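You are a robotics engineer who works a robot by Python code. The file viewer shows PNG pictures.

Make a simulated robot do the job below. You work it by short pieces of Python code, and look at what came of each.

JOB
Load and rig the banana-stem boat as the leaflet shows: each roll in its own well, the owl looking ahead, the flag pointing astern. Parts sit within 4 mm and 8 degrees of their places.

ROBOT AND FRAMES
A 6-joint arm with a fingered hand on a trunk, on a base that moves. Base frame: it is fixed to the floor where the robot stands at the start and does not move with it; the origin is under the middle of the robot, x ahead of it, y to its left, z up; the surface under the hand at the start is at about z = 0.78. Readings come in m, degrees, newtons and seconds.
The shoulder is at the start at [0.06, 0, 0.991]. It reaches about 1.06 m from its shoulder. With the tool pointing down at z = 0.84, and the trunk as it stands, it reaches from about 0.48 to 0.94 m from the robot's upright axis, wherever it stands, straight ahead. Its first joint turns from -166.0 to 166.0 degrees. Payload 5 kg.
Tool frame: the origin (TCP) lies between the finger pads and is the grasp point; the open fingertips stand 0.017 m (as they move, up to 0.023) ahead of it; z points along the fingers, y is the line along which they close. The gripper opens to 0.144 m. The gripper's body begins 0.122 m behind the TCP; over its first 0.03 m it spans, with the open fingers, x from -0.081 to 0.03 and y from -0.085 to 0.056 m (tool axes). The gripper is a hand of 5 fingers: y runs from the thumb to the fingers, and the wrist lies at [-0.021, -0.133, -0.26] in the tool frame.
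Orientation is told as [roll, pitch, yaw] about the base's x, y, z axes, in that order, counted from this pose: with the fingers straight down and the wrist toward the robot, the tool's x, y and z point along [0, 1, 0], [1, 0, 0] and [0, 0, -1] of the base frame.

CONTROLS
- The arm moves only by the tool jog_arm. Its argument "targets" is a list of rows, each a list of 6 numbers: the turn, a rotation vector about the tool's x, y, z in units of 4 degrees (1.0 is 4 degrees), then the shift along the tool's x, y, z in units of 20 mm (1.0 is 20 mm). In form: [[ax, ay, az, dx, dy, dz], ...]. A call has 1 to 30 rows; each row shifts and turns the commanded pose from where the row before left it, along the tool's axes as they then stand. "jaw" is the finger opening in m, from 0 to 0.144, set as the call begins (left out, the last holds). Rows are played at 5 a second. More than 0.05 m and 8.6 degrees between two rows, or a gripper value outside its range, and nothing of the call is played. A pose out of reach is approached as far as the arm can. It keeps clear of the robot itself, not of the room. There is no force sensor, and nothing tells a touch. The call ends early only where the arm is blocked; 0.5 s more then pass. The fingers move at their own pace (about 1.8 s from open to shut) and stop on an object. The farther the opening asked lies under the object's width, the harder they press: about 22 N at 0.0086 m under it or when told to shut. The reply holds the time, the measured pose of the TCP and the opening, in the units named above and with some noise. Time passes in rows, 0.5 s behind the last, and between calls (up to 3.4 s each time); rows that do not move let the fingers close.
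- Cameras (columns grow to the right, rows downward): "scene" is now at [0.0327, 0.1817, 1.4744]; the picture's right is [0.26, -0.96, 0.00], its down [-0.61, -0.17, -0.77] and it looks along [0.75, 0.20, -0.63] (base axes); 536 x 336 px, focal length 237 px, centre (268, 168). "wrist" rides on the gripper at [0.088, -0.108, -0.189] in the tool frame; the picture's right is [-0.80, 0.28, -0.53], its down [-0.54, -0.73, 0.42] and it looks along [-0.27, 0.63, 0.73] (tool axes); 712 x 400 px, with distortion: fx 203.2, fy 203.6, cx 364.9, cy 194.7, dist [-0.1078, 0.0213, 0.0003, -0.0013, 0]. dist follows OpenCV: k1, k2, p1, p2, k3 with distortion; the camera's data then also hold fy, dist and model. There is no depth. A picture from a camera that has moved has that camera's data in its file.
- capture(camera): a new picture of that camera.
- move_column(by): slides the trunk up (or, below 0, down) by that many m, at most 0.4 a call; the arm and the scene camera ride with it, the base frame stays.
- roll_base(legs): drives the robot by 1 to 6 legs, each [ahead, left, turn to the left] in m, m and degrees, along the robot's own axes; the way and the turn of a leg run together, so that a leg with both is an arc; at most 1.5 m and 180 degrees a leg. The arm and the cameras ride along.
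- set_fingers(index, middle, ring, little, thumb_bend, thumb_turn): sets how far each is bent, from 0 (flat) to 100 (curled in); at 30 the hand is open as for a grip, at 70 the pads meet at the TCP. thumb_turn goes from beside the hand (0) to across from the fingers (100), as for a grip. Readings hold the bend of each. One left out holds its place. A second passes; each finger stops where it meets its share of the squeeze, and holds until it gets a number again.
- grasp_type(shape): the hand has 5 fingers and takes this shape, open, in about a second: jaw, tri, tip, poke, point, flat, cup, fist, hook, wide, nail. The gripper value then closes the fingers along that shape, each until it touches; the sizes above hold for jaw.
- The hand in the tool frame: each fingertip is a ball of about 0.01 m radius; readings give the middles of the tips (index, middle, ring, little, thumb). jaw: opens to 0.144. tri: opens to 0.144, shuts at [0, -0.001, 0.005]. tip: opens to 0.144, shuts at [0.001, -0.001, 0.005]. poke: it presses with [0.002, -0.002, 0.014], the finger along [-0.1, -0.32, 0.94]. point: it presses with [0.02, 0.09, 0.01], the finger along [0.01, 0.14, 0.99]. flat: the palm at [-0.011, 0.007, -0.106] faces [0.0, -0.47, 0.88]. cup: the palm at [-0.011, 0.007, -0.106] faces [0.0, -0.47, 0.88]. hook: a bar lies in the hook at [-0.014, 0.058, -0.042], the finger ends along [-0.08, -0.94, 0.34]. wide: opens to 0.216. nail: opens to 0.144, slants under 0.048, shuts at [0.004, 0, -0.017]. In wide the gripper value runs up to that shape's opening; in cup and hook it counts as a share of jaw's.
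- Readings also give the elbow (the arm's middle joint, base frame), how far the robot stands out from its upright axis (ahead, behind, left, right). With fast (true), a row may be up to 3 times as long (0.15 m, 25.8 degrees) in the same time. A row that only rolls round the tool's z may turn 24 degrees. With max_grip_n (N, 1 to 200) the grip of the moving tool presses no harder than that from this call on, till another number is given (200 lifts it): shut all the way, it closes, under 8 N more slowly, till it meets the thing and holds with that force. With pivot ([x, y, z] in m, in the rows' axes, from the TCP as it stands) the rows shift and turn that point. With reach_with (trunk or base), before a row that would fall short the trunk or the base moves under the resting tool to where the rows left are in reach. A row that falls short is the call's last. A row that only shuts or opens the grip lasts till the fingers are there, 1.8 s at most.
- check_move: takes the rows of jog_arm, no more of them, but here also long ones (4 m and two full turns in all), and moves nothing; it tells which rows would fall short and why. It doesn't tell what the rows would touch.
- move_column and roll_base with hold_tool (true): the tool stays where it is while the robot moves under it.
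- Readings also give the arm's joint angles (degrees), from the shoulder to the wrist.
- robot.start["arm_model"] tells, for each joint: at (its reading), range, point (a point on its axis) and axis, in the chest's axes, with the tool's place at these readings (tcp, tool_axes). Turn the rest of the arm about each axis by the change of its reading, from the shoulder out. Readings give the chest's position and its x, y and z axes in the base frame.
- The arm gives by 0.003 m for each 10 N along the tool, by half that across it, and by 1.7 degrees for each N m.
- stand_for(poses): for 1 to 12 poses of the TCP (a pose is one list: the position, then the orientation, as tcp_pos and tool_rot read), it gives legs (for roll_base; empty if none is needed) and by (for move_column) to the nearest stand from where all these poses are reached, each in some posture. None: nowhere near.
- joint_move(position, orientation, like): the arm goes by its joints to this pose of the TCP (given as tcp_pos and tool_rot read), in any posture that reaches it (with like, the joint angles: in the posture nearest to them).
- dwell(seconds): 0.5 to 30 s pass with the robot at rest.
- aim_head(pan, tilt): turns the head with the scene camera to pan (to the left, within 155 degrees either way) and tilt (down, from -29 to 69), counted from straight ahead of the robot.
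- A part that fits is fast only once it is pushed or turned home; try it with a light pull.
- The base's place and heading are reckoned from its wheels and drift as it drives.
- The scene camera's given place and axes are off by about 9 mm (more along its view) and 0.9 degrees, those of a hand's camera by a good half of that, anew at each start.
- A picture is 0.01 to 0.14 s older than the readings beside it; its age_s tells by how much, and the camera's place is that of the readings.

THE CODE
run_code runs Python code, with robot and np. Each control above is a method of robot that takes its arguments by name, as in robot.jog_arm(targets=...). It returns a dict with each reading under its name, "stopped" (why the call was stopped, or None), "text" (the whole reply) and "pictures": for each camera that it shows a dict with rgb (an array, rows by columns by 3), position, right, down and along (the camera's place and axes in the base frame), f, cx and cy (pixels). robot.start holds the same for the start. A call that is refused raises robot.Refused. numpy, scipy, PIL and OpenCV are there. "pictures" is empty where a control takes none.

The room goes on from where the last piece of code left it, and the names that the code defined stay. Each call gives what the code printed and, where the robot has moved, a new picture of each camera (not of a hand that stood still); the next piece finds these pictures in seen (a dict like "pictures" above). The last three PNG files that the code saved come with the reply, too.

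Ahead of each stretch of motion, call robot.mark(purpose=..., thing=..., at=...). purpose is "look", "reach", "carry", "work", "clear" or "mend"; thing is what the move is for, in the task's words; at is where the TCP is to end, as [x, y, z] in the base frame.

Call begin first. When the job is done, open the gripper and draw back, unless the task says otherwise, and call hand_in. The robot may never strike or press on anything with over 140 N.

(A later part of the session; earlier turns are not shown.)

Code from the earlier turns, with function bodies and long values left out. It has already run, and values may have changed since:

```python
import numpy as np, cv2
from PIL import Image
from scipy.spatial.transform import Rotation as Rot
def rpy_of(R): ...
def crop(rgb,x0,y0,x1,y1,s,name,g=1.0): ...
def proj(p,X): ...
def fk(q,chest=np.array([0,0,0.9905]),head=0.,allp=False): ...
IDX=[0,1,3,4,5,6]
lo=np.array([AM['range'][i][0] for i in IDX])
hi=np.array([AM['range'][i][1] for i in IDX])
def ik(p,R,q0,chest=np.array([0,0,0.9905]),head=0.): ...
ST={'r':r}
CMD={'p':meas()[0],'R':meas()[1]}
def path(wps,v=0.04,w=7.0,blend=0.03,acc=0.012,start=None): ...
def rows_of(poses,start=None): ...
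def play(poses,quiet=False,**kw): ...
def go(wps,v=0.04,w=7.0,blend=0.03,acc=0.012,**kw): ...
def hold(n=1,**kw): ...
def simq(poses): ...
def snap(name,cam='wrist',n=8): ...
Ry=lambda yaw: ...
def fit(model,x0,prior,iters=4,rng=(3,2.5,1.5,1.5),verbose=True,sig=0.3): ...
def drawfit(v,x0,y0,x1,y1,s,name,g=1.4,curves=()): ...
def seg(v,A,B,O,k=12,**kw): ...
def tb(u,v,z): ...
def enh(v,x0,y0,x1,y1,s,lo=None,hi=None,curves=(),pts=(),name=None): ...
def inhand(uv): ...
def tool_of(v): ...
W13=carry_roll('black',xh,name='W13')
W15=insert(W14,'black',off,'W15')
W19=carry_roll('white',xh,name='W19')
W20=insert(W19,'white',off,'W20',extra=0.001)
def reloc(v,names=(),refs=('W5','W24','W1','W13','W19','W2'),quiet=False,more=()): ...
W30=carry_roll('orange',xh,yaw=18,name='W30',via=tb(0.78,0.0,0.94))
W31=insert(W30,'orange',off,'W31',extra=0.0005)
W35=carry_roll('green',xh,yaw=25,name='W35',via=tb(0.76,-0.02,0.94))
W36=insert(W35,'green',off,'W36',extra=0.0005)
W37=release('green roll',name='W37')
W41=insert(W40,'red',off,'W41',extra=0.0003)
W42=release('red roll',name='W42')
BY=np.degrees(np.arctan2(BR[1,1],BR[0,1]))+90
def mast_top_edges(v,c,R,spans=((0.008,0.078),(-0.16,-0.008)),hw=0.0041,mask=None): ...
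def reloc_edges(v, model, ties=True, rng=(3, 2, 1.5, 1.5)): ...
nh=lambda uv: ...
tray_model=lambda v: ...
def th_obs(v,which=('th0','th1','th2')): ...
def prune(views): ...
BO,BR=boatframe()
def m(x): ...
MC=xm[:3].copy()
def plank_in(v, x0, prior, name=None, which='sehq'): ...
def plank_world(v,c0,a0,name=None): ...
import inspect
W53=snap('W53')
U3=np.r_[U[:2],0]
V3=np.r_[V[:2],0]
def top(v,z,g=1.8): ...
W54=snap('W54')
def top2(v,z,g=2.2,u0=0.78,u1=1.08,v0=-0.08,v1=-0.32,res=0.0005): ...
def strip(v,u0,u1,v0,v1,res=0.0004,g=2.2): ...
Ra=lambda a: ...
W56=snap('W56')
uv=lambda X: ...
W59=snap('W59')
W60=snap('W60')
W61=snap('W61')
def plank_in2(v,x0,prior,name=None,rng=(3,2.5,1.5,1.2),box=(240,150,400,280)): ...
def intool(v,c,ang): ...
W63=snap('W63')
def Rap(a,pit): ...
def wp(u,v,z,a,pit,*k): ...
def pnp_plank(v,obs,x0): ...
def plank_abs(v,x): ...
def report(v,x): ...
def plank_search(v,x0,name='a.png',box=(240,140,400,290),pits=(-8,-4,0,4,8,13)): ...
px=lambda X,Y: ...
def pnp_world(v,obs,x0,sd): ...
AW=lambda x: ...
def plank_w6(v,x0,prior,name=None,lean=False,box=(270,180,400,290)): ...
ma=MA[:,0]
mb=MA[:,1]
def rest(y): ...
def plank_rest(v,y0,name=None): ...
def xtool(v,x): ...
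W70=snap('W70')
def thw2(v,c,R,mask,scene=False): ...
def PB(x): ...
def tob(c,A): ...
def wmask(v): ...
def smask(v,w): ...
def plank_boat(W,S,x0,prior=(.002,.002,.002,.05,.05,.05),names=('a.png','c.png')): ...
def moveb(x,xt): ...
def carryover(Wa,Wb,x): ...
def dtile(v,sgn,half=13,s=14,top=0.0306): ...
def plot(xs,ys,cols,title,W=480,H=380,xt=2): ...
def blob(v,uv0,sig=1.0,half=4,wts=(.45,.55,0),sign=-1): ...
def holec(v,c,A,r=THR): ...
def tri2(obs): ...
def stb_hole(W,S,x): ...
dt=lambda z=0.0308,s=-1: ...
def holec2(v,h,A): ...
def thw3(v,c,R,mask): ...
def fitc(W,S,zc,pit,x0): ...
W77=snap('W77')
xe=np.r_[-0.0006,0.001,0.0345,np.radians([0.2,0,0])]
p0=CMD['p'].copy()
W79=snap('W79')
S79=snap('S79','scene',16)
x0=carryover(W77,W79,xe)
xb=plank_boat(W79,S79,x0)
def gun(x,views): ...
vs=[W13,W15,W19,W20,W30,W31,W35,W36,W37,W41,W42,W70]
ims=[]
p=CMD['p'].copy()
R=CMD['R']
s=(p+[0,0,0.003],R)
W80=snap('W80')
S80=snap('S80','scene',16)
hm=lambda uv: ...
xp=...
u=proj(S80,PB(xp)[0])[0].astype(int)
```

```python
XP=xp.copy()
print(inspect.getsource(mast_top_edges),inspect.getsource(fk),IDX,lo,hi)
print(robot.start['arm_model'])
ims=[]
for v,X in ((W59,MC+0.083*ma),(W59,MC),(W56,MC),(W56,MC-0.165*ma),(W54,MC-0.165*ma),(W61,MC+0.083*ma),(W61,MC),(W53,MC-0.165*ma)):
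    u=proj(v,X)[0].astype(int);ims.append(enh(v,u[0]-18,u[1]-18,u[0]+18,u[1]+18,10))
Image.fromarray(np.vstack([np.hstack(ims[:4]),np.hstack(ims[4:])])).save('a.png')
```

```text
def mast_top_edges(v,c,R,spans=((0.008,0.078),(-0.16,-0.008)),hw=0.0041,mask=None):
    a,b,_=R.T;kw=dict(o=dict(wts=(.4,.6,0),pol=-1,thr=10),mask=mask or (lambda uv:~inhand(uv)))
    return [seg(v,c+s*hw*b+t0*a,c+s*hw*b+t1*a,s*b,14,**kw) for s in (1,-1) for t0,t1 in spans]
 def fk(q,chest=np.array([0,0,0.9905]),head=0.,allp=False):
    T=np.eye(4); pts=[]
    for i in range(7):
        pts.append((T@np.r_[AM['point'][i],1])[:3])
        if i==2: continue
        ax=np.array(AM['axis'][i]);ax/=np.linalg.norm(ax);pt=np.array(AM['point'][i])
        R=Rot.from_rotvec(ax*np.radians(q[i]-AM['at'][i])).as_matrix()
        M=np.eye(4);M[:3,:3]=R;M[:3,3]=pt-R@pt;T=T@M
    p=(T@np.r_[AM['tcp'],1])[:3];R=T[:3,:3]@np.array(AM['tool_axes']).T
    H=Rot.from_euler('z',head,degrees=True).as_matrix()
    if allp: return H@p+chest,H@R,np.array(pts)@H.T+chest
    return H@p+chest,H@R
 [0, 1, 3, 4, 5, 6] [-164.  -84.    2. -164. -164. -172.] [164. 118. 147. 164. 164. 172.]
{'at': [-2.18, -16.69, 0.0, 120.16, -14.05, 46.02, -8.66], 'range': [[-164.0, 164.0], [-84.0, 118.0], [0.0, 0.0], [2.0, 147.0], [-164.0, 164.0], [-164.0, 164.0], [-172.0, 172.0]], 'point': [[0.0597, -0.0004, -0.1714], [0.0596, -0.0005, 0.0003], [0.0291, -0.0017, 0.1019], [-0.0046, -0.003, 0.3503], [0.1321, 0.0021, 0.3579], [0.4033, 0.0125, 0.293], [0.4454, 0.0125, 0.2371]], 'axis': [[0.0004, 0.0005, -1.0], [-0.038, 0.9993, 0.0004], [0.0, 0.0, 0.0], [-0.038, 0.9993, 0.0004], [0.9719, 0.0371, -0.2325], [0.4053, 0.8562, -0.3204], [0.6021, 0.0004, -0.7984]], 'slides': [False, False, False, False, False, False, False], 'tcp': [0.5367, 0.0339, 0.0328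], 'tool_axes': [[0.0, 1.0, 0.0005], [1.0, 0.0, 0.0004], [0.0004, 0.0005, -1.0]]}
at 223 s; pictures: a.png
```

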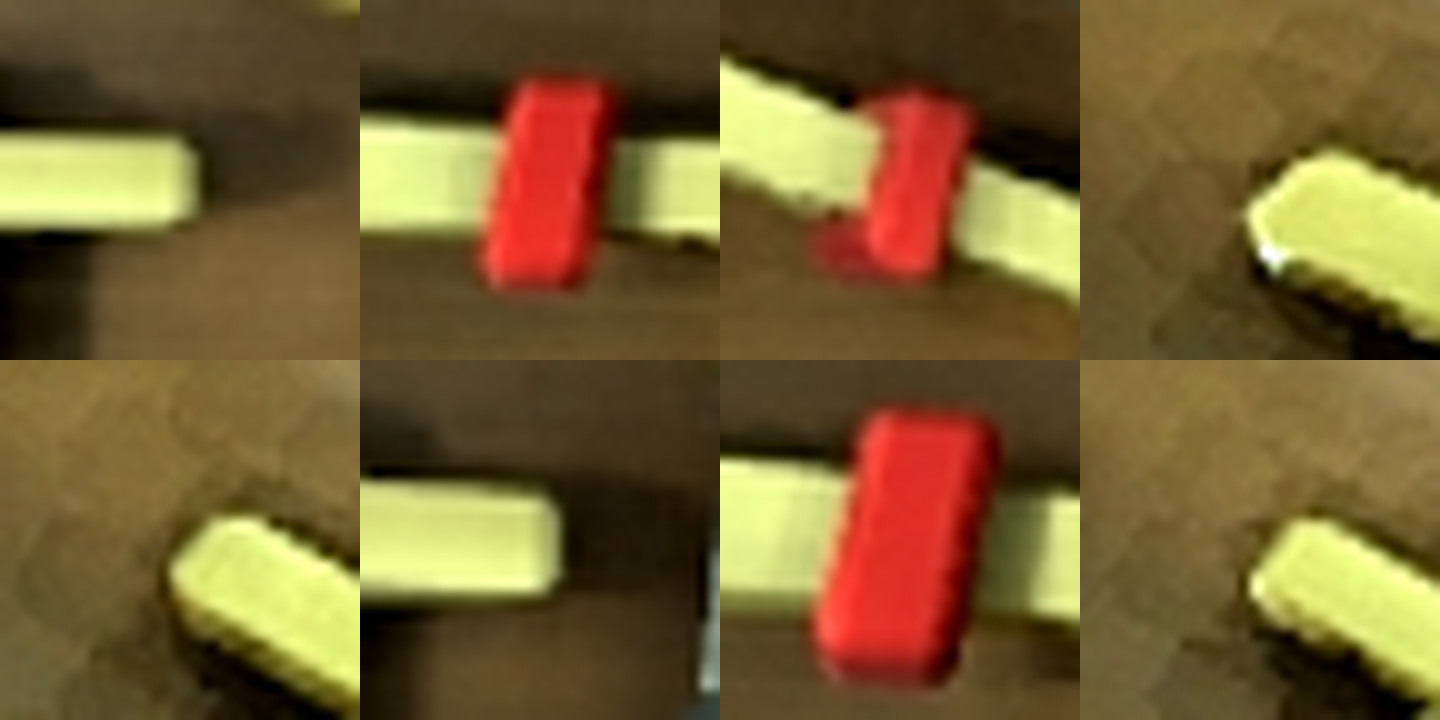

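```python
MO=dict(wts=(.4,.6,0),pol=-1,thr=10);RD=dict(wts=(.7,-1,0),pol=-1,thr=8)
def mastm(x,views):
    c=np.r_[x[:2],x[2]];a=np.array([np.cos(x[3]),np.sin(x[3]),0]);b=np.array([-a[1],a[0],0]);hw,f,t=x[4:7];out=[];Z=np.array([0,0,1.])
    for v in views:
        m=lambda uv:~inhand(uv)&(np.linalg.norm(uv-[355,265],axis=1)>28);w=v['position']-c
        for s in (1,-1):
            if s*(w@b)<0.03:
                for t0,t1 in ((0.012,0.045),(-0.125,-0.055)): out.append(seg(v,c+s*hw*b+t0*a,c+s*hw*b+t1*a,s*b,12,o=MO,mask=m))
        if v['name'] in ('W59','W60','W61','W63'): out.append(seg(v,c+f*a-0.002*b-0.0012*Z,c+f*a+0.002*b-0.0012*Z,a,4,o=MO))
        if v['name'] in ('W56',): out.append(seg(v,c-t*a-0.002*b-0.0012*Z,c-t*a+0.002*b-0.0012*Z,-a,4,o=MO))
        cc=c+(x[7]-hw)*Z
        if v['name'] in ('W59','W60','W61','W63'):
            for s in (1,-1): out.append(seg(v,cc+s*x[8]*a-0.0025*b,cc+s*x[8]*a+0.0025*b,s*a,4,o=RD));out.append(seg(v,cc+s*x[7]*b-0.002*a,cc+s*x[7]*b+0.002*a,s*b,4,o={'wts':(1,0,0),'pol':-1,'thr':8}))
    return out
xm=fit(lambda x:mastm(x,[W54,W56,W59,W60,W61,W63,W53]),np.r_[MC,np.arctan2(ma[1],ma[0]),0.0041,0.084,0.165,0.0075,0.0035],[.003,.003,.002,.02,.001,.004,.004,.002,.002],rng=(3,2,1.5,1.2))
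def Rup(az):
    z=np.array([np.cos(np.radians(az)),np.sin(np.radians(az)),0]);x=np.array([0,0,1.]);return np.c_[x,np.cross(z,x),z]
ch=np.array(ST['r']['chest position']);hd=16.4
rs=np.random.RandomState(0)
for az in (7.4,97.4):
    sols=[]
    for k in range(60):
        q0=np.zeros(7);q0[IDX]=rs.uniform(lo,hi);q,e=ik(np.r_[BO[:2],0.975],Rup(az),q0,ch,hd)
        if e<1e-4 and not any(np.abs(q-s).max()<2 for s in sols): sols.append(q)
    for s in sols: print(az,s[IDX].round(0),'elbow',fk(s,ch,hd,True)[2][3].round(2),'wrist',fk(s,ch,hd,True)[2][5].round(2))
Pm=MC-0.080*ma;qp,e=ik(np.r_[Pm[:2],0.808],Ry(103.5),[21,40,0,80,8,93,-150],ch,hd);print('pick',qp[IDX].round(0))
```

```text
Traceback (most recent call last):
  File "code131", line 15, in <module>
    xm=fit(lambda x:mastm(x,[W54,W56,W59,W60,W61,W63,W53]),np.r_[MC,np.arctan2(ma[1],ma[0]),0.0041,0.084,0.165,0.0075,0.0035],[.003,.003,.002,.02,.001,.004,.004,.002,.002],rng=(3,2,1.5,1.2))
  File "code17", line 31, in fit
    s=least_squares(f,x,loss='cauchy',f_scale=1.5,x_scale=np.minimum(prior,0.003));x=s.x
  File "code17", line 30, in f
    return np.concatenate([(((proj(m['v'],m['P'])-e)*n).sum(1)[ok])/sig for m,(e,n,ok) in zip(model(z),E)]+[(z-x0)/np.array(prior)])
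                              ~~~~~~~~~~~~~~~~~~~^~
ValueError: operands could not be broadcast together with shapes (12,2) (4,2)
at 223 s; pictures: none, as the robot has not moved
```

```python
def mastm(x,views):
    c=np.r_[x[:2],x[2]];a=np.array([np.cos(x[3]),np.sin(x[3]),0]);b=np.array([-a[1],a[0],0]);hw,f,t=x[4:7];out=[];Z=np.array([0,0,1.])
    for v in views:
        m=lambda uv:~inhand(uv)&(np.linalg.norm(uv-[355,265],axis=1)>28);w=v['position']-MC
        for s in (1,-1):
            if s*(w@mb)<0.03:
                for t0,t1 in ((0.012,0.045),(-0.125,-0.055)): out.append(seg(v,c+s*hw*b+t0*a,c+s*hw*b+t1*a,s*b,12,o=MO,mask=m))
        if v['name'] in ('W59','W60','W61','W63'): out.append(seg(v,c+f*a-0.002*b-0.0012*Z,c+f*a+0.002*b-0.0012*Z,a,4,o=MO))
        if v['name'] in ('W56',): out.append(seg(v,c-t*a-0.002*b-0.0012*Z,c-t*a+0.002*b-0.0012*Z,-a,4,o=MO))
        cc=c+(x[7]-hw)*Z
        if v['name'] in ('W59','W60','W61','W63'):
            for s in (1,-1): out.append(seg(v,cc+s*x[8]*a-0.0025*b,cc+s*x[8]*a+0.0025*b,s*a,4,o=RD));out.append(seg(v,cc+s*x[7]*b-0.002*a,cc+s*x[7]*b+0.002*a,s*b,4,o={'wts':(1,0,0),'pol':-1,'thr':8}))
    return out
xm=fit(lambda x:mastm(x,[W54,W56,W59,W60,W61,W63,W53]),np.r_[MC,np.arctan2(ma[1],ma[0]),0.0041,0.084,0.165,0.0075,0.0035],[.003,.003,.002,.02,.001,.004,.004,.002,.002],rng=(3,2,1.5,1.2))
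def Rup(az):
    z=np.array([np.cos(np.radians(az)),np.sin(np.radians(az)),0]);x=np.array([0,0,1.]);return np.c_[x,np.cross(z,x),z]
ch=np.array(ST['r']['chest position']);hd=16.4
rs=np.random.RandomState(0)
for az in (7.4,97.4):
    sols=[]
    for k in range(60):
        q0=np.zeros(7);q0[IDX]=rs.uniform(lo,hi);q,e=ik(np.r_[BO[:2],0.975],Rup(az),q0,ch,hd)
        if e<1e-4 and not any(np.abs(q-s).max()<2 for s in sols): sols.append(q)
    for s in sols: print(az,s[IDX].round(0),'elbow',fk(s,ch,hd,True)[2][3].round(2),'wrist',fk(s,ch,hd,True)[2][5].round(2))
Pm=MC-0.080*ma;qp,e=ik(np.r_[Pm[:2],0.808],Ry(103.5),[21,40,0,80,8,93,-150],ch,hd);print('pick',qp[IDX].round(0))
```

```text
fit [0.8846 0.0264 0.8083 0.2365 0.0042 0.0825 0.1644 0.0077 0.0038] sd*1e3 [0.06 0.1  0.64 0.45 0.04 0.34 0.29 0.08 0.04] n 238 mad px 0.22
7.4 [ -63.   43.   93.  150. -129.   94.] elbow [0.28 0.27 1.22] wrist [0.34 0.58 0.95]
97.4 [ -19.   18.  138.  129.   82. -103.] elbow [0.36 0.09 1.31] wrist [0.52 0.2  0.95]
97.4 [-19.  18. 138.  -4. -82. 124.] elbow [0.35 0.09 1.31] wrist [0.52 0.2  0.95]
pick [  27.   40.   79.    5.   96. -155.]
at 223 s; pictures: none, as the robot has not moved
```

```python
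GRIP=0.085;LF=0.0825+GRIP;LT=0.1644-GRIP
Pm=MC-GRIP*ma
def handpts(p,R,extra=()):
    P=[(x,y,z) for x in (-0.082,0.03) for y,z in ((-0.085,-0.13),(0.056,-0.13),(0.05,-0.05),(-0.04,-0.03),(0,0.0))]+[(0,0,0.016),(0.115,-0.108,-0.189),(0.09,-0.11,-0.16),(0.09,-0.14,-0.21)]
    return p+np.array(P+list(extra))@R.T
def obst(X,mast=False,sail=True,owl=True):
    """signed clearance of points to a rough model of the room"""
    u=X@U3;v=X@V3;z=X[:,2];d={}
    def box(u0,u1,v0,v1,z0,z1): return np.linalg.norm(np.c_[np.maximum(0,np.maximum(u0-u,u-u1)),np.maximum(0,np.maximum(v0-v,v-v1)),np.maximum(0,np.maximum(z0-z,z-z1))],axis=1)
    d['table']=box(0.54,1.09,-0.4,0.6,0,0.79);d['wall']=1.085-u;d['cupb']=v+0.49
    if sail: d['sail']=box(0.625,0.655,-0.34,-0.175,0.78,0.91)
    if owl: d['owl']=box(0.71,0.75,-0.152,-0.11,0.78,0.857)
    B=(X-BO)@BR;d['boat']=np.linalg.norm(np.c_[np.maximum(0,np.abs(B[:,0])-0.2),np.maximum(0,np.abs(B[:,1])-0.067),np.maximum(0,z-0.842)],axis=1)
    d['peg']=np.linalg.norm(np.c_[B[:,0]-0.165,B[:,1],np.maximum(0,z-0.852)],axis=1)
    zz=np.clip(z,0.783,1.05);d['leaf']=np.linalg.norm(np.c_[np.maximum(0,(0.88+0.53*(zz-0.783)-u)*0.88),np.maximum(0,np.maximum(0.064-v,v-0.49)),np.maximum(0,z-1.05)],axis=1)
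    if mast: d['mast']=np.linalg.norm(np.c_[B[:,0],B[:,1],np.maximum(0,z-1.04)],axis=1)
    return {k:round(float(x.min()),3) for k,x in d.items()}
def clear(poses,extra=(),q0=None,**k):
    q=np.array(q0 if q0 is not None else ST['r']['joint angles'],float)
    for i,(p,R) in enumerate(poses):
        q,e=ik(p,R,q,ch,hd);J=fk(q,ch,hd,True)[2]
        h=obst(handpts(p,R),**k);w={a:b-0.06 for a,b in obst(J[4:7],**k).items()};m=obst(p+np.array(extra)@R.T,**k) if len(extra) else {'-':0}
        mn=lambda d:'%s %.3f'%min(d.items(),key=lambda t:t[1])
        print(i,uv(p).round(2),p[2].round(3),q[IDX].round(0),'' if e<1e-3 else 'ERR','| hand',mn(h),'| wrist',mn(w),'| part',mn(m))
Rb=Rup(BY);Pb=np.r_[BO[:2],1.035]
qa,_=ik(np.r_[Pm[:2],0.93],Ry(103.5),qp,ch,hd);qb,_=ik(Pb,Rb,[-19,18,0,138,129,82,-103],ch,hd)
mpts=[(t,0,0) for t in np.linspace(-LF,LT,12)]
clear([fk(qa+(qb-qa)*t,ch,hd) for t in np.linspace(0,1,11)],mpts,qa)
```

```text
0 [ 0.77 -0.22] 0.93 [  28.   33.   73.   -3.  111. -155.]  | hand sail 0.087 | wrist cupb 0.072 | part sail 0.040
1 [ 0.78 -0.13] 0.939 [  23.   31.   79.   10.  107. -149.]  | hand owl 0.075 | wrist cupb 0.125 | part sail 0.083
2 [ 0.79 -0.03] 0.956 [  18.   28.   86.   24.  103. -143.]  | hand owl 0.120 | wrist cupb 0.177 | part owl 0.129
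3 [0.79 0.05] 0.978 [  14.   26.   93.   37.   99. -137.]  | hand leaf 0.102 | wrist sail 0.179 | part leaf 0.061
4 [0.78 0.12] 1.002 [   9.   23.   99.   50.   95. -131.]  | hand leaf 0.109 | wrist sail 0.171 | part leaf 0.028
5 [0.78 0.18] 1.025 [   5.   21.  106.   64.   91. -125.]  | hand leaf 0.126 | wrist sail 0.155 | part leaf 0.045
6 [0.77 0.22] 1.045 [  -0.   18.  112.   77.   87. -118.]  | hand leaf 0.134 | wrist sail 0.149 | part leaf 0.065
7 [0.76 0.25] 1.057 [  -5.   16.  119.   91.   83. -112.]  | hand boat 0.141 | wrist sail 0.152 | part leaf 0.088
8 [0.75 0.27] 1.061 [  -9.   13.  125.  104.   79. -106.]  | hand peg 0.130 | wrist peg 0.147 | part boat 0.074
9 [0.74 0.28] 1.053 [ -14.   11.  132.  117.   75. -100.]  | hand peg 0.125 | wrist boat 0.131 | part boat 0.048
10 [0.73 0.28] 1.035 [-19.   8. 138. 131.  71. -94.]  | hand boat 0.111 | wrist boat 0.113 | part boat 0.025
at 223 s; pictures: none, as the robot has not moved
```

```python
robot.mark(purpose="reach",thing="mast",at=[float(Pm[0]),float(Pm[1]),0.807])
r=robot.grasp_type(shape='tri');ST['r']=r
Rm=Ry(103.5);offt=np.array([0.002,0,0]);P=Pm-offt
wps=[(tb(0.745,0.05,0.925),Ry(100)),(np.r_[P[:2],0.915],Rm),(np.r_[P[:2],0.86],Rm,0.02),(np.r_[P[:2],0.832],Rm,0.008)]
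ps=path(wps,v=0.042,blend=0.035,acc=0.009);print(len(ps));clear(ps[::3])
play(ps,jaw=0.026,max_grip_n=12)
W81=snap('W81');reloc(W81);print(tool_of(W81)[0],rpy_of(tool_of(W81)[1]))
crop(W81['rgbf'],250,170,450,350,6,'a.png',1.5)
```

```text
22
0 [0.73 0.26] 0.896 [ -21.   20.   98.   27.   59. -100.]  | hand boat 0.038 | wrist peg 0.195 | part - 0.000
1 [0.73 0.19] 0.905 [ -14.   17.  100.   25.   65. -108.]  | hand boat 0.047 | wrist leaf 0.193 | part - 0.000
2 [0.74 0.07] 0.922 [  -0.   16.   99.   19.   78. -123.]  | hand boat 0.064 | wrist leaf 0.202 | part - 0.000
3 [ 0.75 -0.05] 0.921 [  12.   20.   93.   11.   90. -137.]  | hand owl 0.077 | wrist sail 0.185 | part - 0.000
4 [ 0.76 -0.17] 0.917 [  23.   28.   82.    3.  103. -150.]  | hand owl 0.049 | wrist cupb 0.125 | part - 0.000
5 [ 0.77 -0.22] 0.894 [  28.   34.   76.   -0.  106. -155.]  | hand owl 0.076 | wrist cupb 0.073 | part - 0.000
6 [ 0.77 -0.22] 0.853 [  28.   36.   79.    2.  101. -155.]  | hand table 0.047 | wrist cupb 0.072 | part - 0.000
7 [ 0.77 -0.22] 0.832 [  28.   38.   80.    4.   98. -155.]  | hand table 0.026 | wrist cupb 0.072 | part - 0.000
t 229.3 tcp [0.7996, 0.0065, 0.8322] rot [0.2, -0.1, 103.3] w 0.0243 stop None | cmd [0.7992 0.0069 0.832 ] [  0.    0.  103.5] 
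 q [27.4, 37.3, 0.0, 80.1, 3.7, 98.0, -154.9] tips [[0.0121, 0.0234, 0.0066], [-0.012, 0.0234, 0.0047], [-0.0349, -0.0095, -0.0779], [-0.0519, -0.0118, -0.0866], [-0.0002, -0.0239, 0.0042]] bend [63.0, 63.0, 95.0, 96.0, 63.0, 100.0] chest [0.1783, -0.0139, 0.989]
W81 ties 86 med 0.09 rot [-0.02 -0.13 -0.  ] shift [-0.4 -1.6 -0.1] well res 
[0.802  0.0078 0.8323] [  0.1251   0.0306 103.2726]
at 229 s; pictures: scene, wrist, a.png
```

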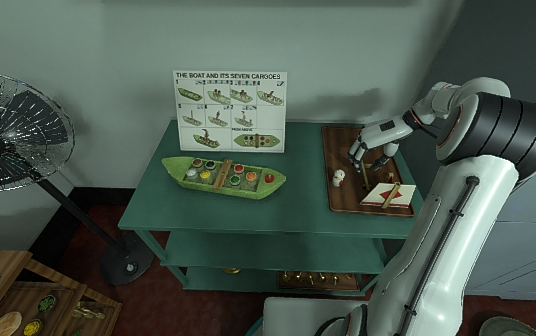

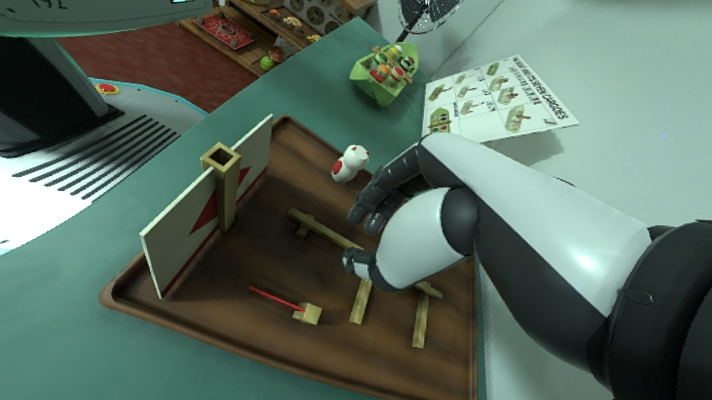

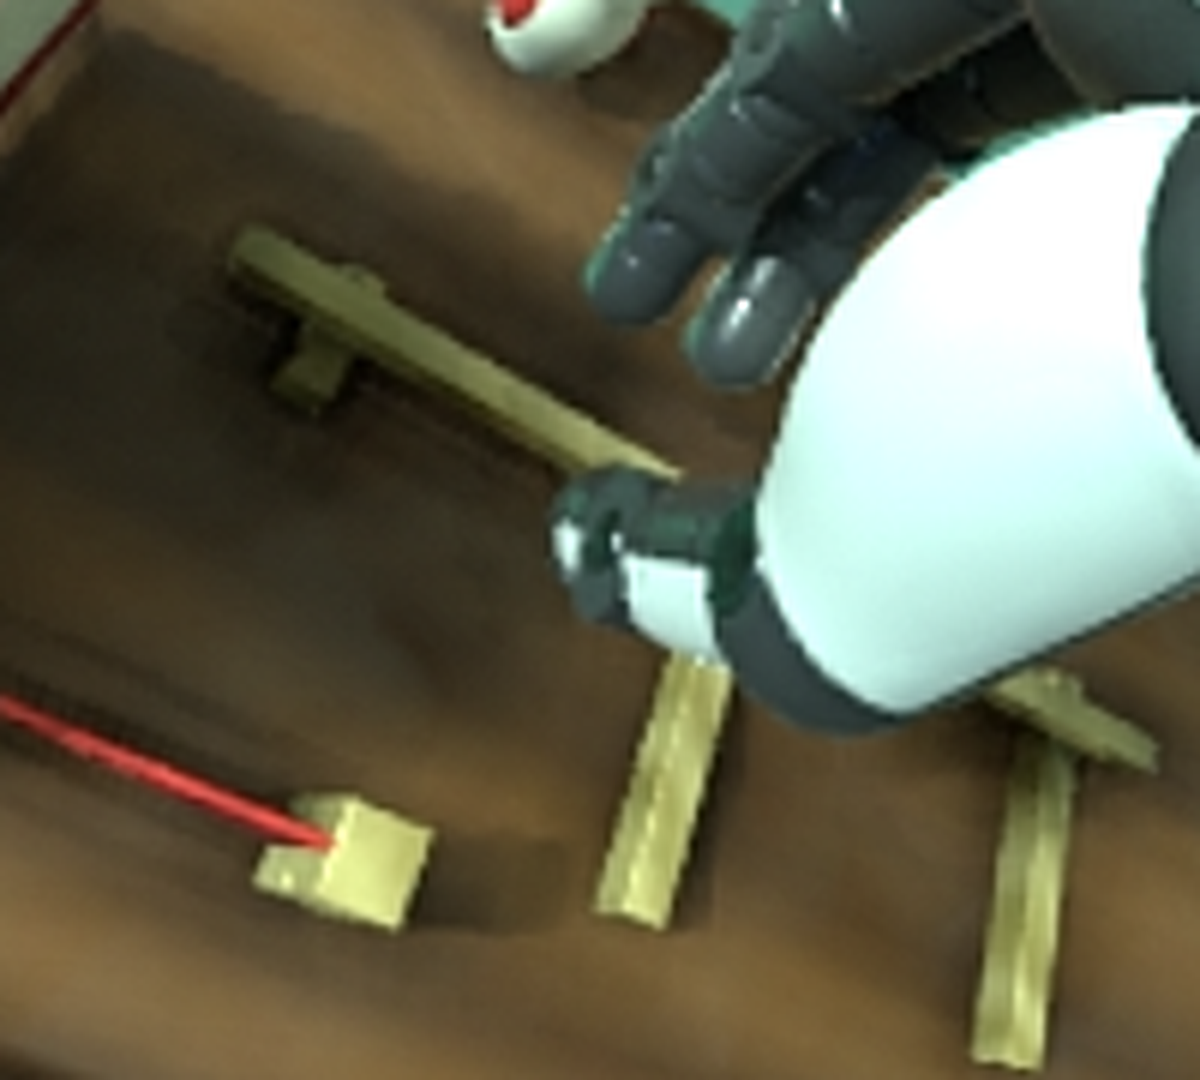

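```python
def mast_lie(v,x,zt=0.807):
    c=np.r_[x[:2],zt];a=np.array([np.cos(x[2]),np.sin(x[2]),0]);b=np.array([-a[1],a[0],0]);Z=np.array([0,0,1.]);o=dict(wts=(.4,.6,0),pol=-1,thr=6)
    out=[seg(v,c+s*0.0041*b+t0*a,c+s*0.0041*b+t1*a,s*b,12,o=o) for s in (1,-1) for t0,t1 in ((0.066,0.080),(-0.16,-0.143),(-0.13,-0.10))]
    out.append(seg(v,c+0.0825*a-0.002*b-0.0012*Z,c+0.0825*a+0.002*b-0.0012*Z,a,4,o=o));out.append(seg(v,c-0.1644*a-0.002*b-0.0012*Z,c-0.1644*a+0.002*b-0.0012*Z,-a,4,o=o));return out
for zt in (0.806,0.808,0.807):
    x=fit(lambda x:mast_lie(W81,x,zt),np.r_[0.8842,0.0266,0.2365],[.003,.003,.02],rng=(3,2,1.5,1.2))
drawfit(W81,280,195,450,310,8,'a.png',g=1.8)
p,R=tool_of(W81);a=np.array([np.cos(x[2]),np.sin(x[2]),0]);G=np.r_[x[:2],0.803]-GRIP*a
print('grip point in tool',(R.T@(G-p)*1e3).round(1),np.degrees(x[2]))
```

```text
fit [0.8832 0.0271 0.2341] sd*1e3 [0.19 0.09 0.64] n 75 mad px 0.11
fit [0.8835 0.0261 0.2341] sd*1e3 [0.19 0.09 0.62] n 77 mad px 0.11
fit [0.8833 0.0266 0.2342] sd*1e3 [0.19 0.09 0.63] n 77 mad px 0.11
grip point in tool [ 1.4 -0.5 29.3] 13.416797710509272
at 229 s; pictures: a.png
```

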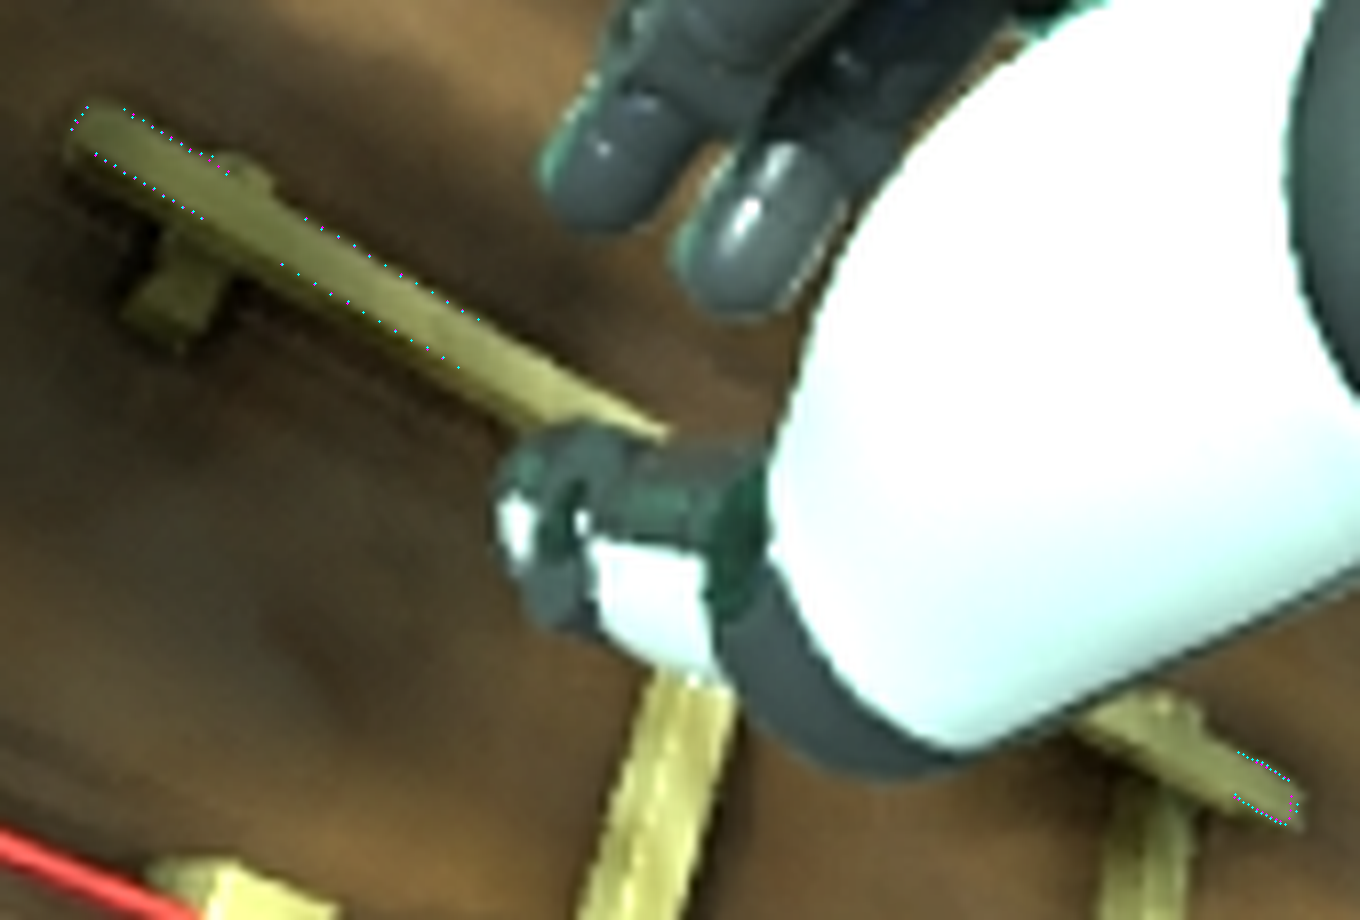

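```python
R=Ry(103.6);P=CMD['p']+CMD['R']@np.array([0.001,0.0001,0.0258])
go([(P,R)],v=0.008,acc=0.0025)
hold(6,jaw=0.0,max_grip_n=12)
W82=snap('W82');reloc(W82);print(tool_of(W82)[0],rpy_of(tool_of(W82)[1]))
crop(W82['rgbf'],280,170,480,320,7,'a.png',1.6)
```

```text
t 231.0 tcp [0.7984, 0.0059, 0.8081] rot [0.2, -0.1, 103.3] w 0.0243 stop None | cmd [0.7982 0.0067 0.8062] [  0.    0.  103.6] 
 q [27.5, 38.9, 0.0, 81.3, 5.2, 95.0, -155.3] tips [[0.0121, 0.0234, 0.0066], [-0.012, 0.0234, 0.0047], [-0.0349, -0.0095, -0.0779], [-0.0519, -0.0118, -0.0866], [-0.0002, -0.0239, 0.0042]] bend [63.0, 63.0, 95.0, 96.0, 63.0, 100.0] chest [0.1783, -0.014, 0.9891]
t 233.3 tcp [0.7982, 0.0067, 0.8092] rot [0.2, -0.1, 103.3] w 0.0 stop None | cmd [0.7982 0.0067 0.8062] [  0.    0.  103.6] 
 q [27.4, 38.8, 0.0, 81.3, 5.2, 95.0, -155.3] tips [[0.0129, 0.0098, 0.0071], [-0.0135, 0.0114, 0.0063], [-0.0353, -0.0079, -0.0912], [-0.0519, -0.0086, -0.1003], [-0.0008, -0.0128, 0.0046]] bend [68.0, 69.0, 100.0, 100.0, 70.0, 100.0] chest [0.1782, -0.014, 0.9891]
W82 ties 93 med 0.1 rot [-0.02  0.07  0.03] shift [-0.2 -0.1  0.1] well res 
[0.8003 0.0075 0.807 ] [  0.1423  -0.0458 103.2743]
at 233 s; pictures: scene, wrist, a.png
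```

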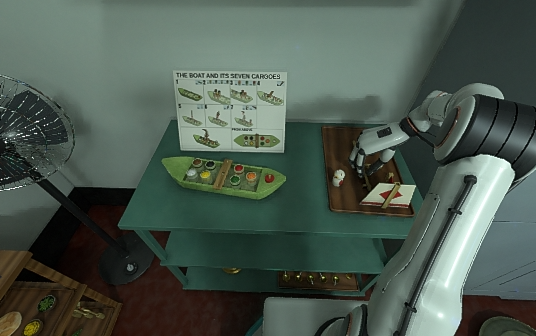

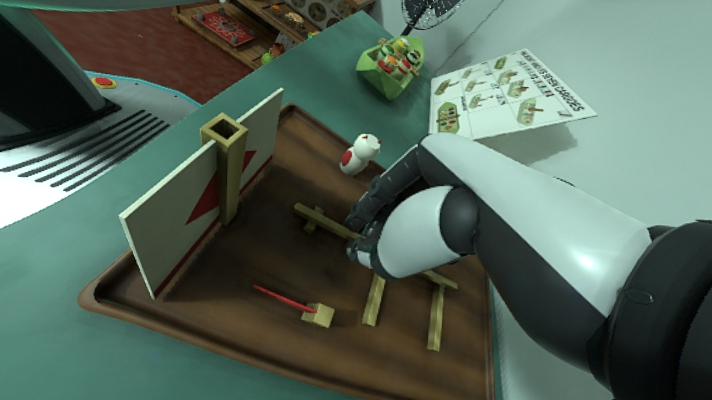

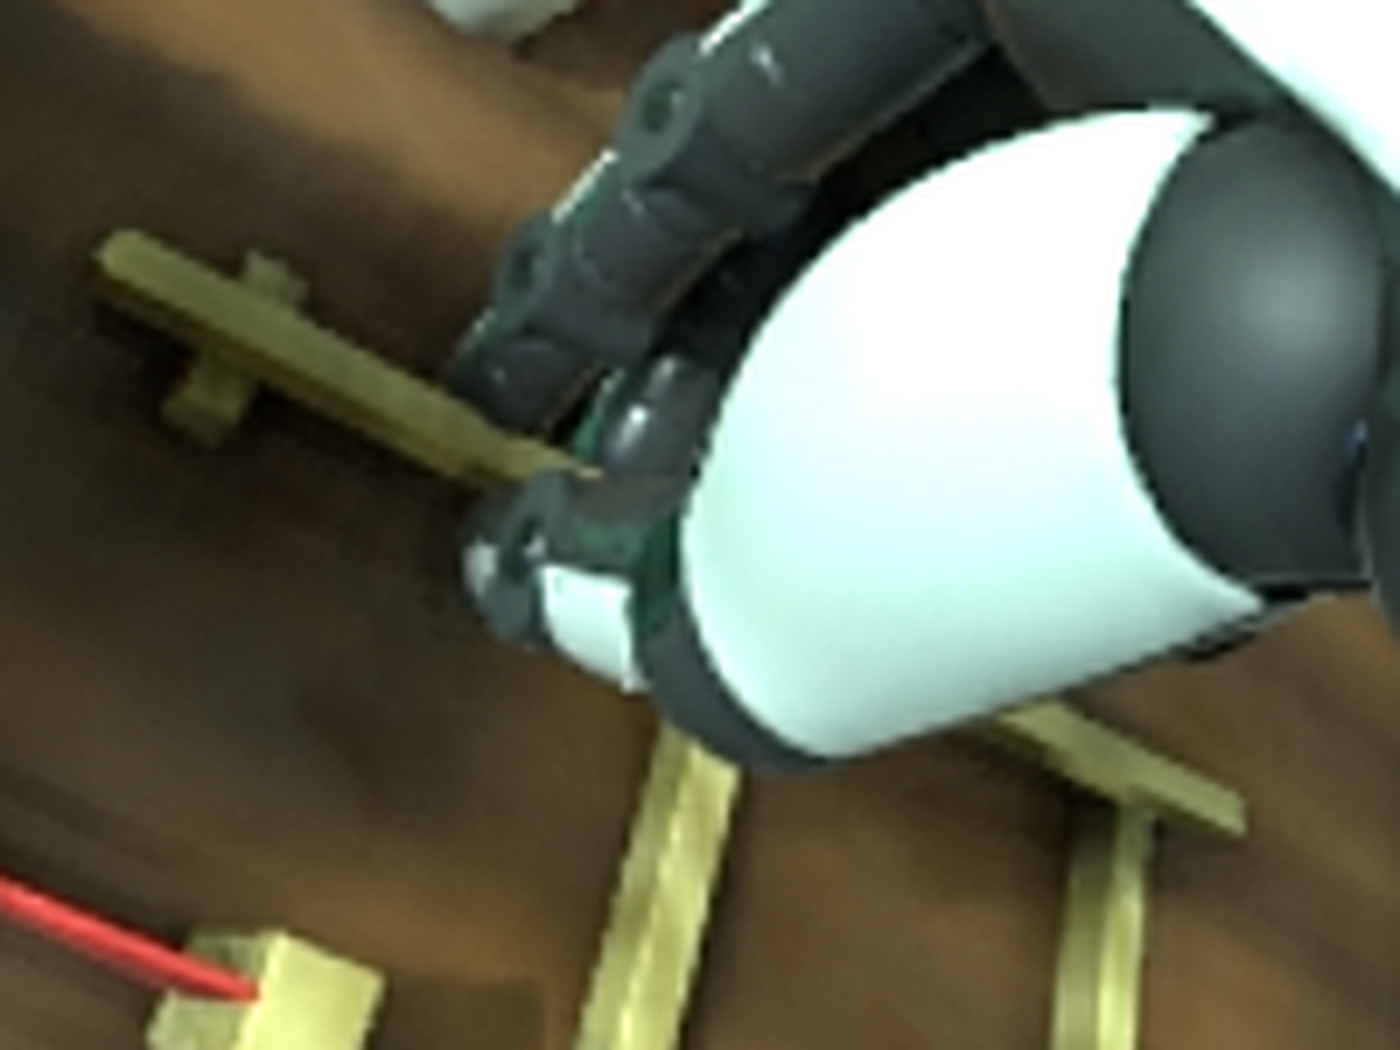

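```python
robot.mark(purpose="carry",thing="mast",at=[float(BO[0]),float(BO[1]),0.958])
p=CMD['p'].copy();R=CMD['R']
go([(p+[0,0,0.04],R)],v=0.012,acc=0.004)
W83=snap('W83');reloc(W83);print(tool_of(W83)[0],rpy_of(tool_of(W83)[1]))
HW=0.0041;ML=0.2469
def prism(v,foot,A,spans,o,crease=None,mask=None,ends=(),hw=HW,L=ML):
    """A: columns axis (foot to top), b, n. silhouette edges, the near crease and the ends"""
    a,b,n=A.T;w=v['position']-foot;sb,sn=np.sign(prism.ref@b),np.sign(prism.ref@n);kw=dict(mask=mask) if mask else {};out=[]
    for t0,t1,k in spans:
        for e,od in ((sb*b-sn*n,-sn*n),(-sb*b+sn*n,-sb*b)):
            out.append(seg(v,foot+t0*a+hw*e,foot+t1*a+hw*e,e,k,o=o,**kw))
        if crease is not None: e=sb*b+sn*n;out.append(seg(v,foot+t0*a+hw*e,foot+t1*a+hw*e,sb*b,k,o=crease,**kw))
    for e in ends:
        t=0.0012 if e==0 else L-0.0012;sg=-1 if e==0 else 1
        # the visible end face's far rim, or the near rim where the end faces away
        faces=sg*(prism.ref2[e]@a)>0;q=-1 if faces else 1;c=foot+(t+(sg*0.0012 if faces else 0))*a;h=hw-(0.0012 if faces else 0)
        out.append(seg(v,c+q*h*sn*n-0.5*h*b,c+q*h*sn*n+0.5*h*b,sg*a,4,o=o,**kw));out.append(seg(v,c+q*h*sb*b-0.5*h*n,c+q*h*sb*b+0.5*h*n,sg*a,4,o=o,**kw))
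    return out
# in-hand pose: x = [foot's x, axis y and z at the grip, turn about x, y, z]
def mast_tool(x):
    A=Rot.from_rotvec([0,x[4],x[5]]).as_matrix()@Rot.from_rotvec([x[3],0,0]).as_matrix();g=np.r_[0,x[1],x[2]];return g+x[0]*A[:,0],A
def mast_abs(v,x):
    p,R=tool_of(v);f,A=mast_tool(x);return p+R@f,R@A
def mast_in(v,x0,prior,o=dict(wts=(.4,.6,0),pol=-1,thr=4),crease=None,name=None,rng=(4,3,2,1.2)):
    f,A=mast_abs(v,x0);prism.ref=v['position']-f;prism.ref2={0:v['position']-f,1:v['position']-f-ML*A[:,0]}
    x=fit(lambda x:prism(v,*mast_abs(v,x),((0.003,0.045,16),(0.192,0.244,20)),o,crease,None,(0,1)),x0,prior,rng=rng,verbose=False)
    print(v['name'],(x[:3]*1e3).round(2),np.degrees(x[3:]).round(2),'sd',(fit.sd[:3]*1e3).round(2),np.degrees(fit.sd[3:]).round(2))
    if name: drawfit(v,280,190,480,310,7,name,g=1.7)
    return x
m83=mast_in(W83,np.r_[-0.1675,-0.001,0.004,0,0,np.radians(-2)],[.002,.001,.001,.05,.03,.04],name='a.png')
```

```text
t 235.0 tcp [0.7981, 0.0073, 0.8481] rot [0.2, -0.1, 103.3] w 0.0 stop None | cmd [0.7982 0.0067 0.8462] [  0.    0.  103.6] 
 q [27.5, 36.3, 0.0, 79.5, 2.8, 99.8, -154.9] tips [[0.0129, 0.0098, 0.0071], [-0.0135, 0.0114, 0.0063], [-0.0354, -0.0067, -0.0914], [-0.0519, -0.0086, -0.1003], [-0.0008, -0.0128, 0.0046]] bend [68.0, 69.0, 100.0, 100.0, 70.0, 100.0] chest [0.1783, -0.014, 0.989]
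W83 ties 88 med 0.11 rot [-0.03 -0.06 -0.02] shift [ 1.1  0.2 -0.3] well res 
[0.801  0.0069 0.8467] [  0.0885  -0.0491 103.2386]
W83 [-167.62   -0.28    4.08] [ 0.48 -0.97 -3.71] sd [0.12 0.45 0.87] [1.57 0.31 0.16]
at 235 s; pictures: scene, wrist, a.png
```

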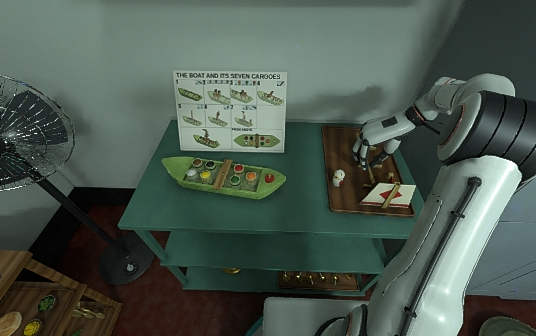

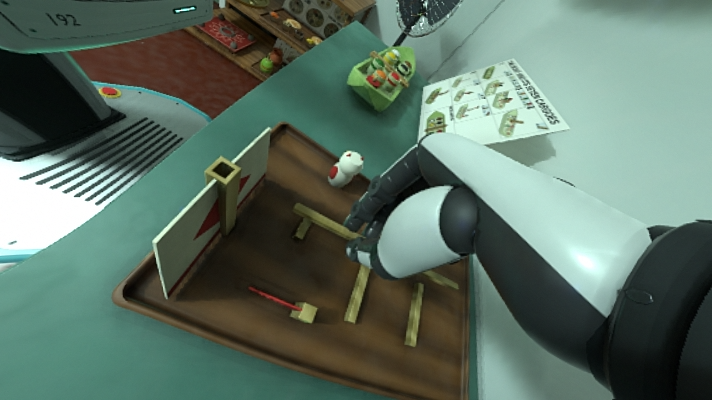

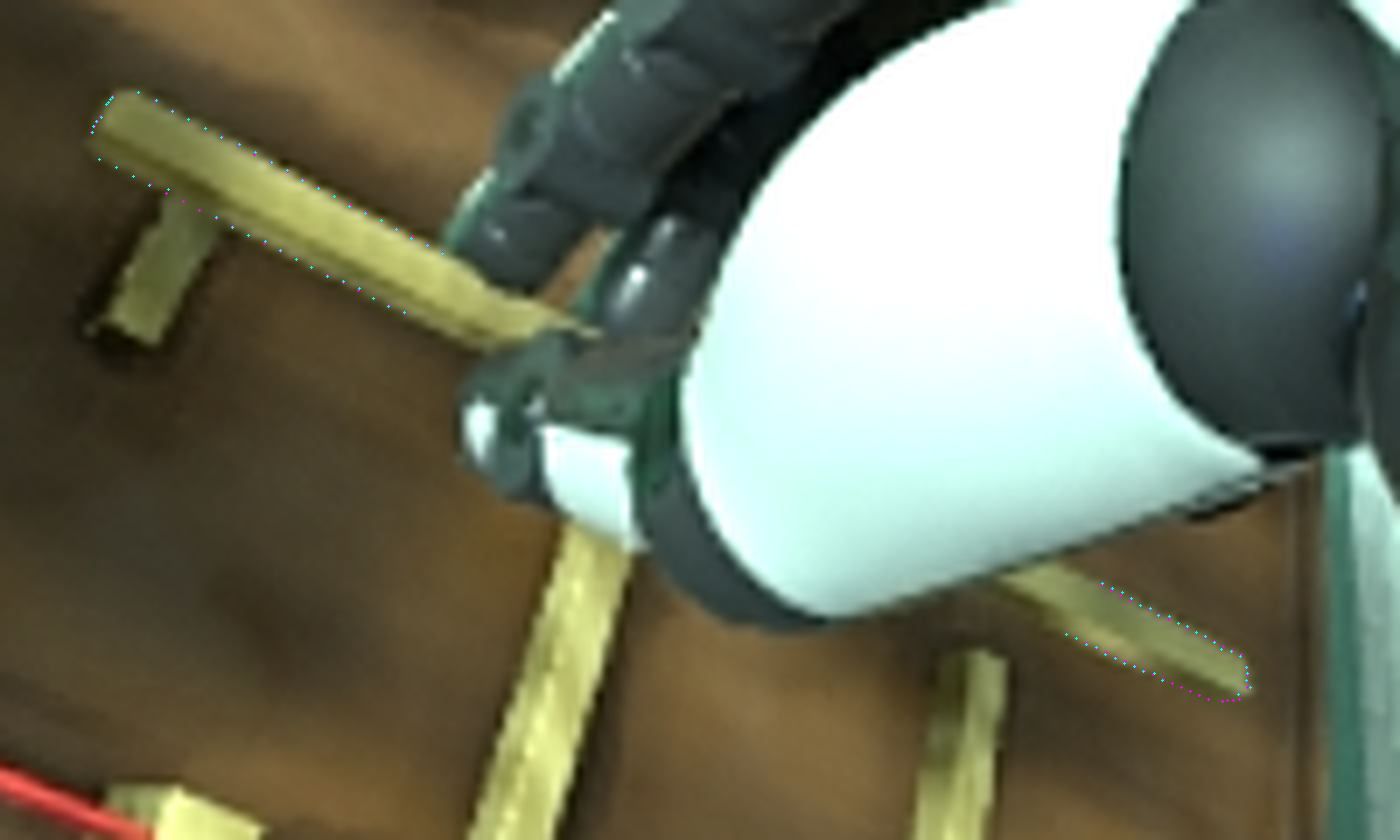

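```python
m82=mast_in(W82,m83,[.002,.001,.0005,.05,.001,.04])
AT=np.c_[[0,0,1.],BR[:,1],-BR[:,0]];print(np.linalg.det(AT))
HOLE=BO+BR@np.r_[0.0004,0.0004,0.0255]
f,A=mast_tool(m83);Rb=AT@A.T;Pb=HOLE+[0,0,0.028]-Rb@f
offb=np.array([0.002,-0.001,0.0]);Pb=Pb-offb
qa,_=ik(np.r_[CMD['p'][:2],0.925],CMD['R'],qp,ch,hd);qb,_=ik(Pb+[0,0,0.012],Rb,[-19,18,0,138,129,82,-103],ch,hd);print(qb)
wps=[(np.r_[CMD['p'][:2],0.91],CMD['R'])]
for t in (0.15,0.3,0.45,0.6,0.75,0.88):
    p_,R_=fk(qa+(qb-qa)*t,ch,hd);wps.append((p_-U3*0.035*np.sin(np.pi*t)**2,R_))
wps+=[(Pb+[0,0,0.012],Rb,0.02),(Pb,Rb,0.006)]
ps=path(wps,v=0.042,w=7.6,blend=0.04,acc=0.008);print(len(ps))
mpts=[f+t*A[:,0] for t in np.linspace(0,ML,12)]
clear(ps[::2],mpts)
print(np.abs(np.diff(simq(ps)[:,:6],axis=0)).max(0).round(1))
print(robot.check_move(targets=rows_of(ps[:30]))['text'])
```

```text
W82 [-167.47   -0.02    4.66] [ 1.36 -0.96 -3.58] sd [0.16 0.19 0.35] [1.51 0.06 0.05]
1.0000000000000002
[-18.6175   6.9067   0.     139.2458 131.4909  68.3752 -89.1679]
30
0 [ 0.77 -0.22] 0.852 [  28.   36.   79.    2.  101. -155.]  | hand table 0.046 | wrist cupb 0.072 | part sail 0.032
1 [ 0.77 -0.22] 0.887 [  28.   34.   77.    0.  105. -155.]  | hand owl 0.074 | wrist cupb 0.073 | part sail 0.032
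2 [ 0.77 -0.18] 0.92 [  26.   32.   78.    4.  108. -153.]  | hand owl 0.058 | wrist cupb 0.094 | part sail 0.036
3 [ 0.78 -0.1 ] 0.938 [  22.   29.   84.   14.  105. -147.]  | hand owl 0.072 | wrist cupb 0.139 | part owl 0.078
4 [ 0.77 -0.02] 0.958 [  18.   25.   91.   26.  101. -142.]  | hand owl 0.127 | wrist sail 0.174 | part leaf 0.114
5 [0.76 0.06] 0.98 [  14.   21.  100.   40.   97. -136.]  | hand leaf 0.123 | wrist sail 0.164 | part leaf 0.058
6 [0.75 0.13] 1.007 [   9.   17.  108.   55.   93. -129.]  | hand boat 0.138 | wrist sail 0.152 | part leaf 0.061
7 [0.74 0.19] 1.031 [   3.   14.  116.   70.   88. -121.]  | hand boat 0.137 | wrist sail 0.142 | part leaf 0.080
8 [0.74 0.23] 1.049 [  -2.   12.  121.   84.   84. -114.]  | hand boat 0.138 | wrist sail 0.145 | part leaf 0.098
9 [0.74 0.26] 1.058 [  -7.   11.  126.   99.   79. -106.]  | hand peg 0.135 | wrist sail 0.157 | part boat 0.081
10 [0.74 0.27] 1.057 [ -11.   10.  131.  111.   75. -100.]  | hand peg 0.128 | wrist boat 0.142 | part boat 0.058
11 [0.74 0.28] 1.052 [-14.   9. 134. 118.  73. -96.]  | hand boat 0.125 | wrist boat 0.132 | part boat 0.047
12 [0.73 0.28] 1.044 [-16.   8. 136. 124.  71. -93.]  | hand boat 0.119 | wrist boat 0.124 | part boat 0.036
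13 [0.73 0.28] 1.037 [-18.   7. 139. 130.  69. -90.]  | hand boat 0.109 | wrist boat 0.118 | part boat 0.027
14 [0.73 0.28] 1.028 [-19.   8. 139. 131.  70. -90.]  | hand boat 0.099 | wrist boat 0.110 | part boat 0.019
[2.8 2.  4.3 7.8 2.7 3.8]
every row is in reach
fingertips at the last pose, as now bent (base frame): [[0.628, 0.483, 1.037], [0.628, 0.483, 1.011], [0.619, 0.383, 0.987], [0.618, 0.375, 0.971], [0.604, 0.479, 1.024]]
at 235 s; pictures: scene, wrist
```

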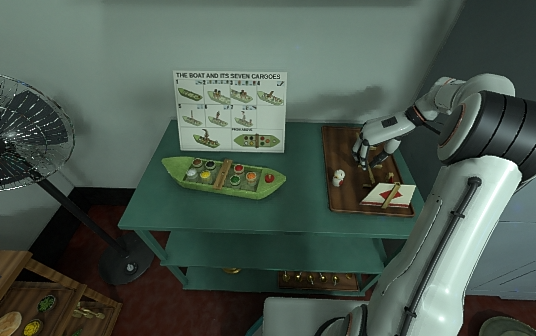

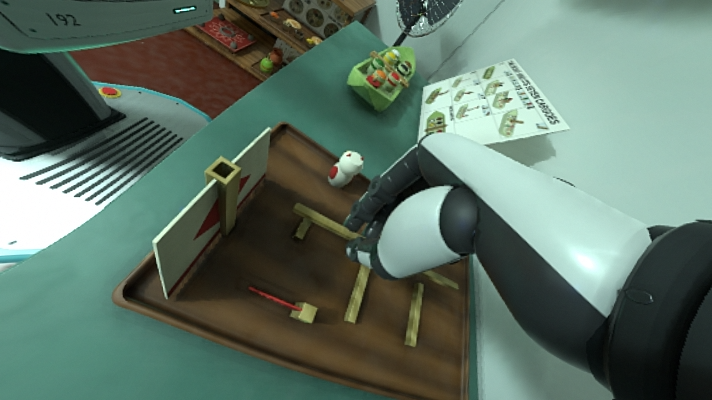

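```python
play(ps)
W84=snap('W84');S84=snap('S84','scene',16)
try: reloc(W84)
except Exception as e: print(e)
reloc(S84);print(tool_of(W84)[0],CMD['p'],np.degrees(Rot.from_matrix(tool_of(W84)[1]@CMD['R'].T).as_rotvec()).round(2))
crop(W84['rgbf'],400,240,520,350,9,'a.png',1.3)
u=proj(S84,BO+[0,0,0.14])[0].astype(int);crop(S84['rgbf'],u[0]-50,u[1]-55,u[0]+50,u[1]+55,10,'c.png',1.3)
```

```text
t 242.0 tcp [0.6155, 0.474, 1.0239] rot [90.8, 3.4, 7.1] w 0.0 stop None | cmd [0.6166 0.4756 1.0234] [91.   3.7  7. ] 
 q [-18.7, 8.7, 0.0, 139.3, 131.1, 70.6, -91.1] tips [[0.0129, 0.0098, 0.0071], [-0.013, 0.0124, 0.0049], [-0.0354, -0.0067, -0.0914], [-0.0519, -0.0086, -0.1003], [-0.0008, -0.0128, 0.0046]] bend [68.0, 69.0, 100.0, 100.0, 70.0, 100.0] chest [0.1761, -0.0128, 0.9912]
W84 ties 52 med 0.06 rot [0.03 0.01 0.02] shift [-0.  -1.   0.1] well res 
S84 ties 92 med 0.04 rot [ 0.01 -0.   -0.04] shift [ 0.2  0.1 -0.1] well res 
[0.6162 0.4773 1.0222] [0.6166 0.4756 1.0234] [-0.21 -0.23  0.13]
at 242 s; pictures: scene, wrist, a.png, c.png
```

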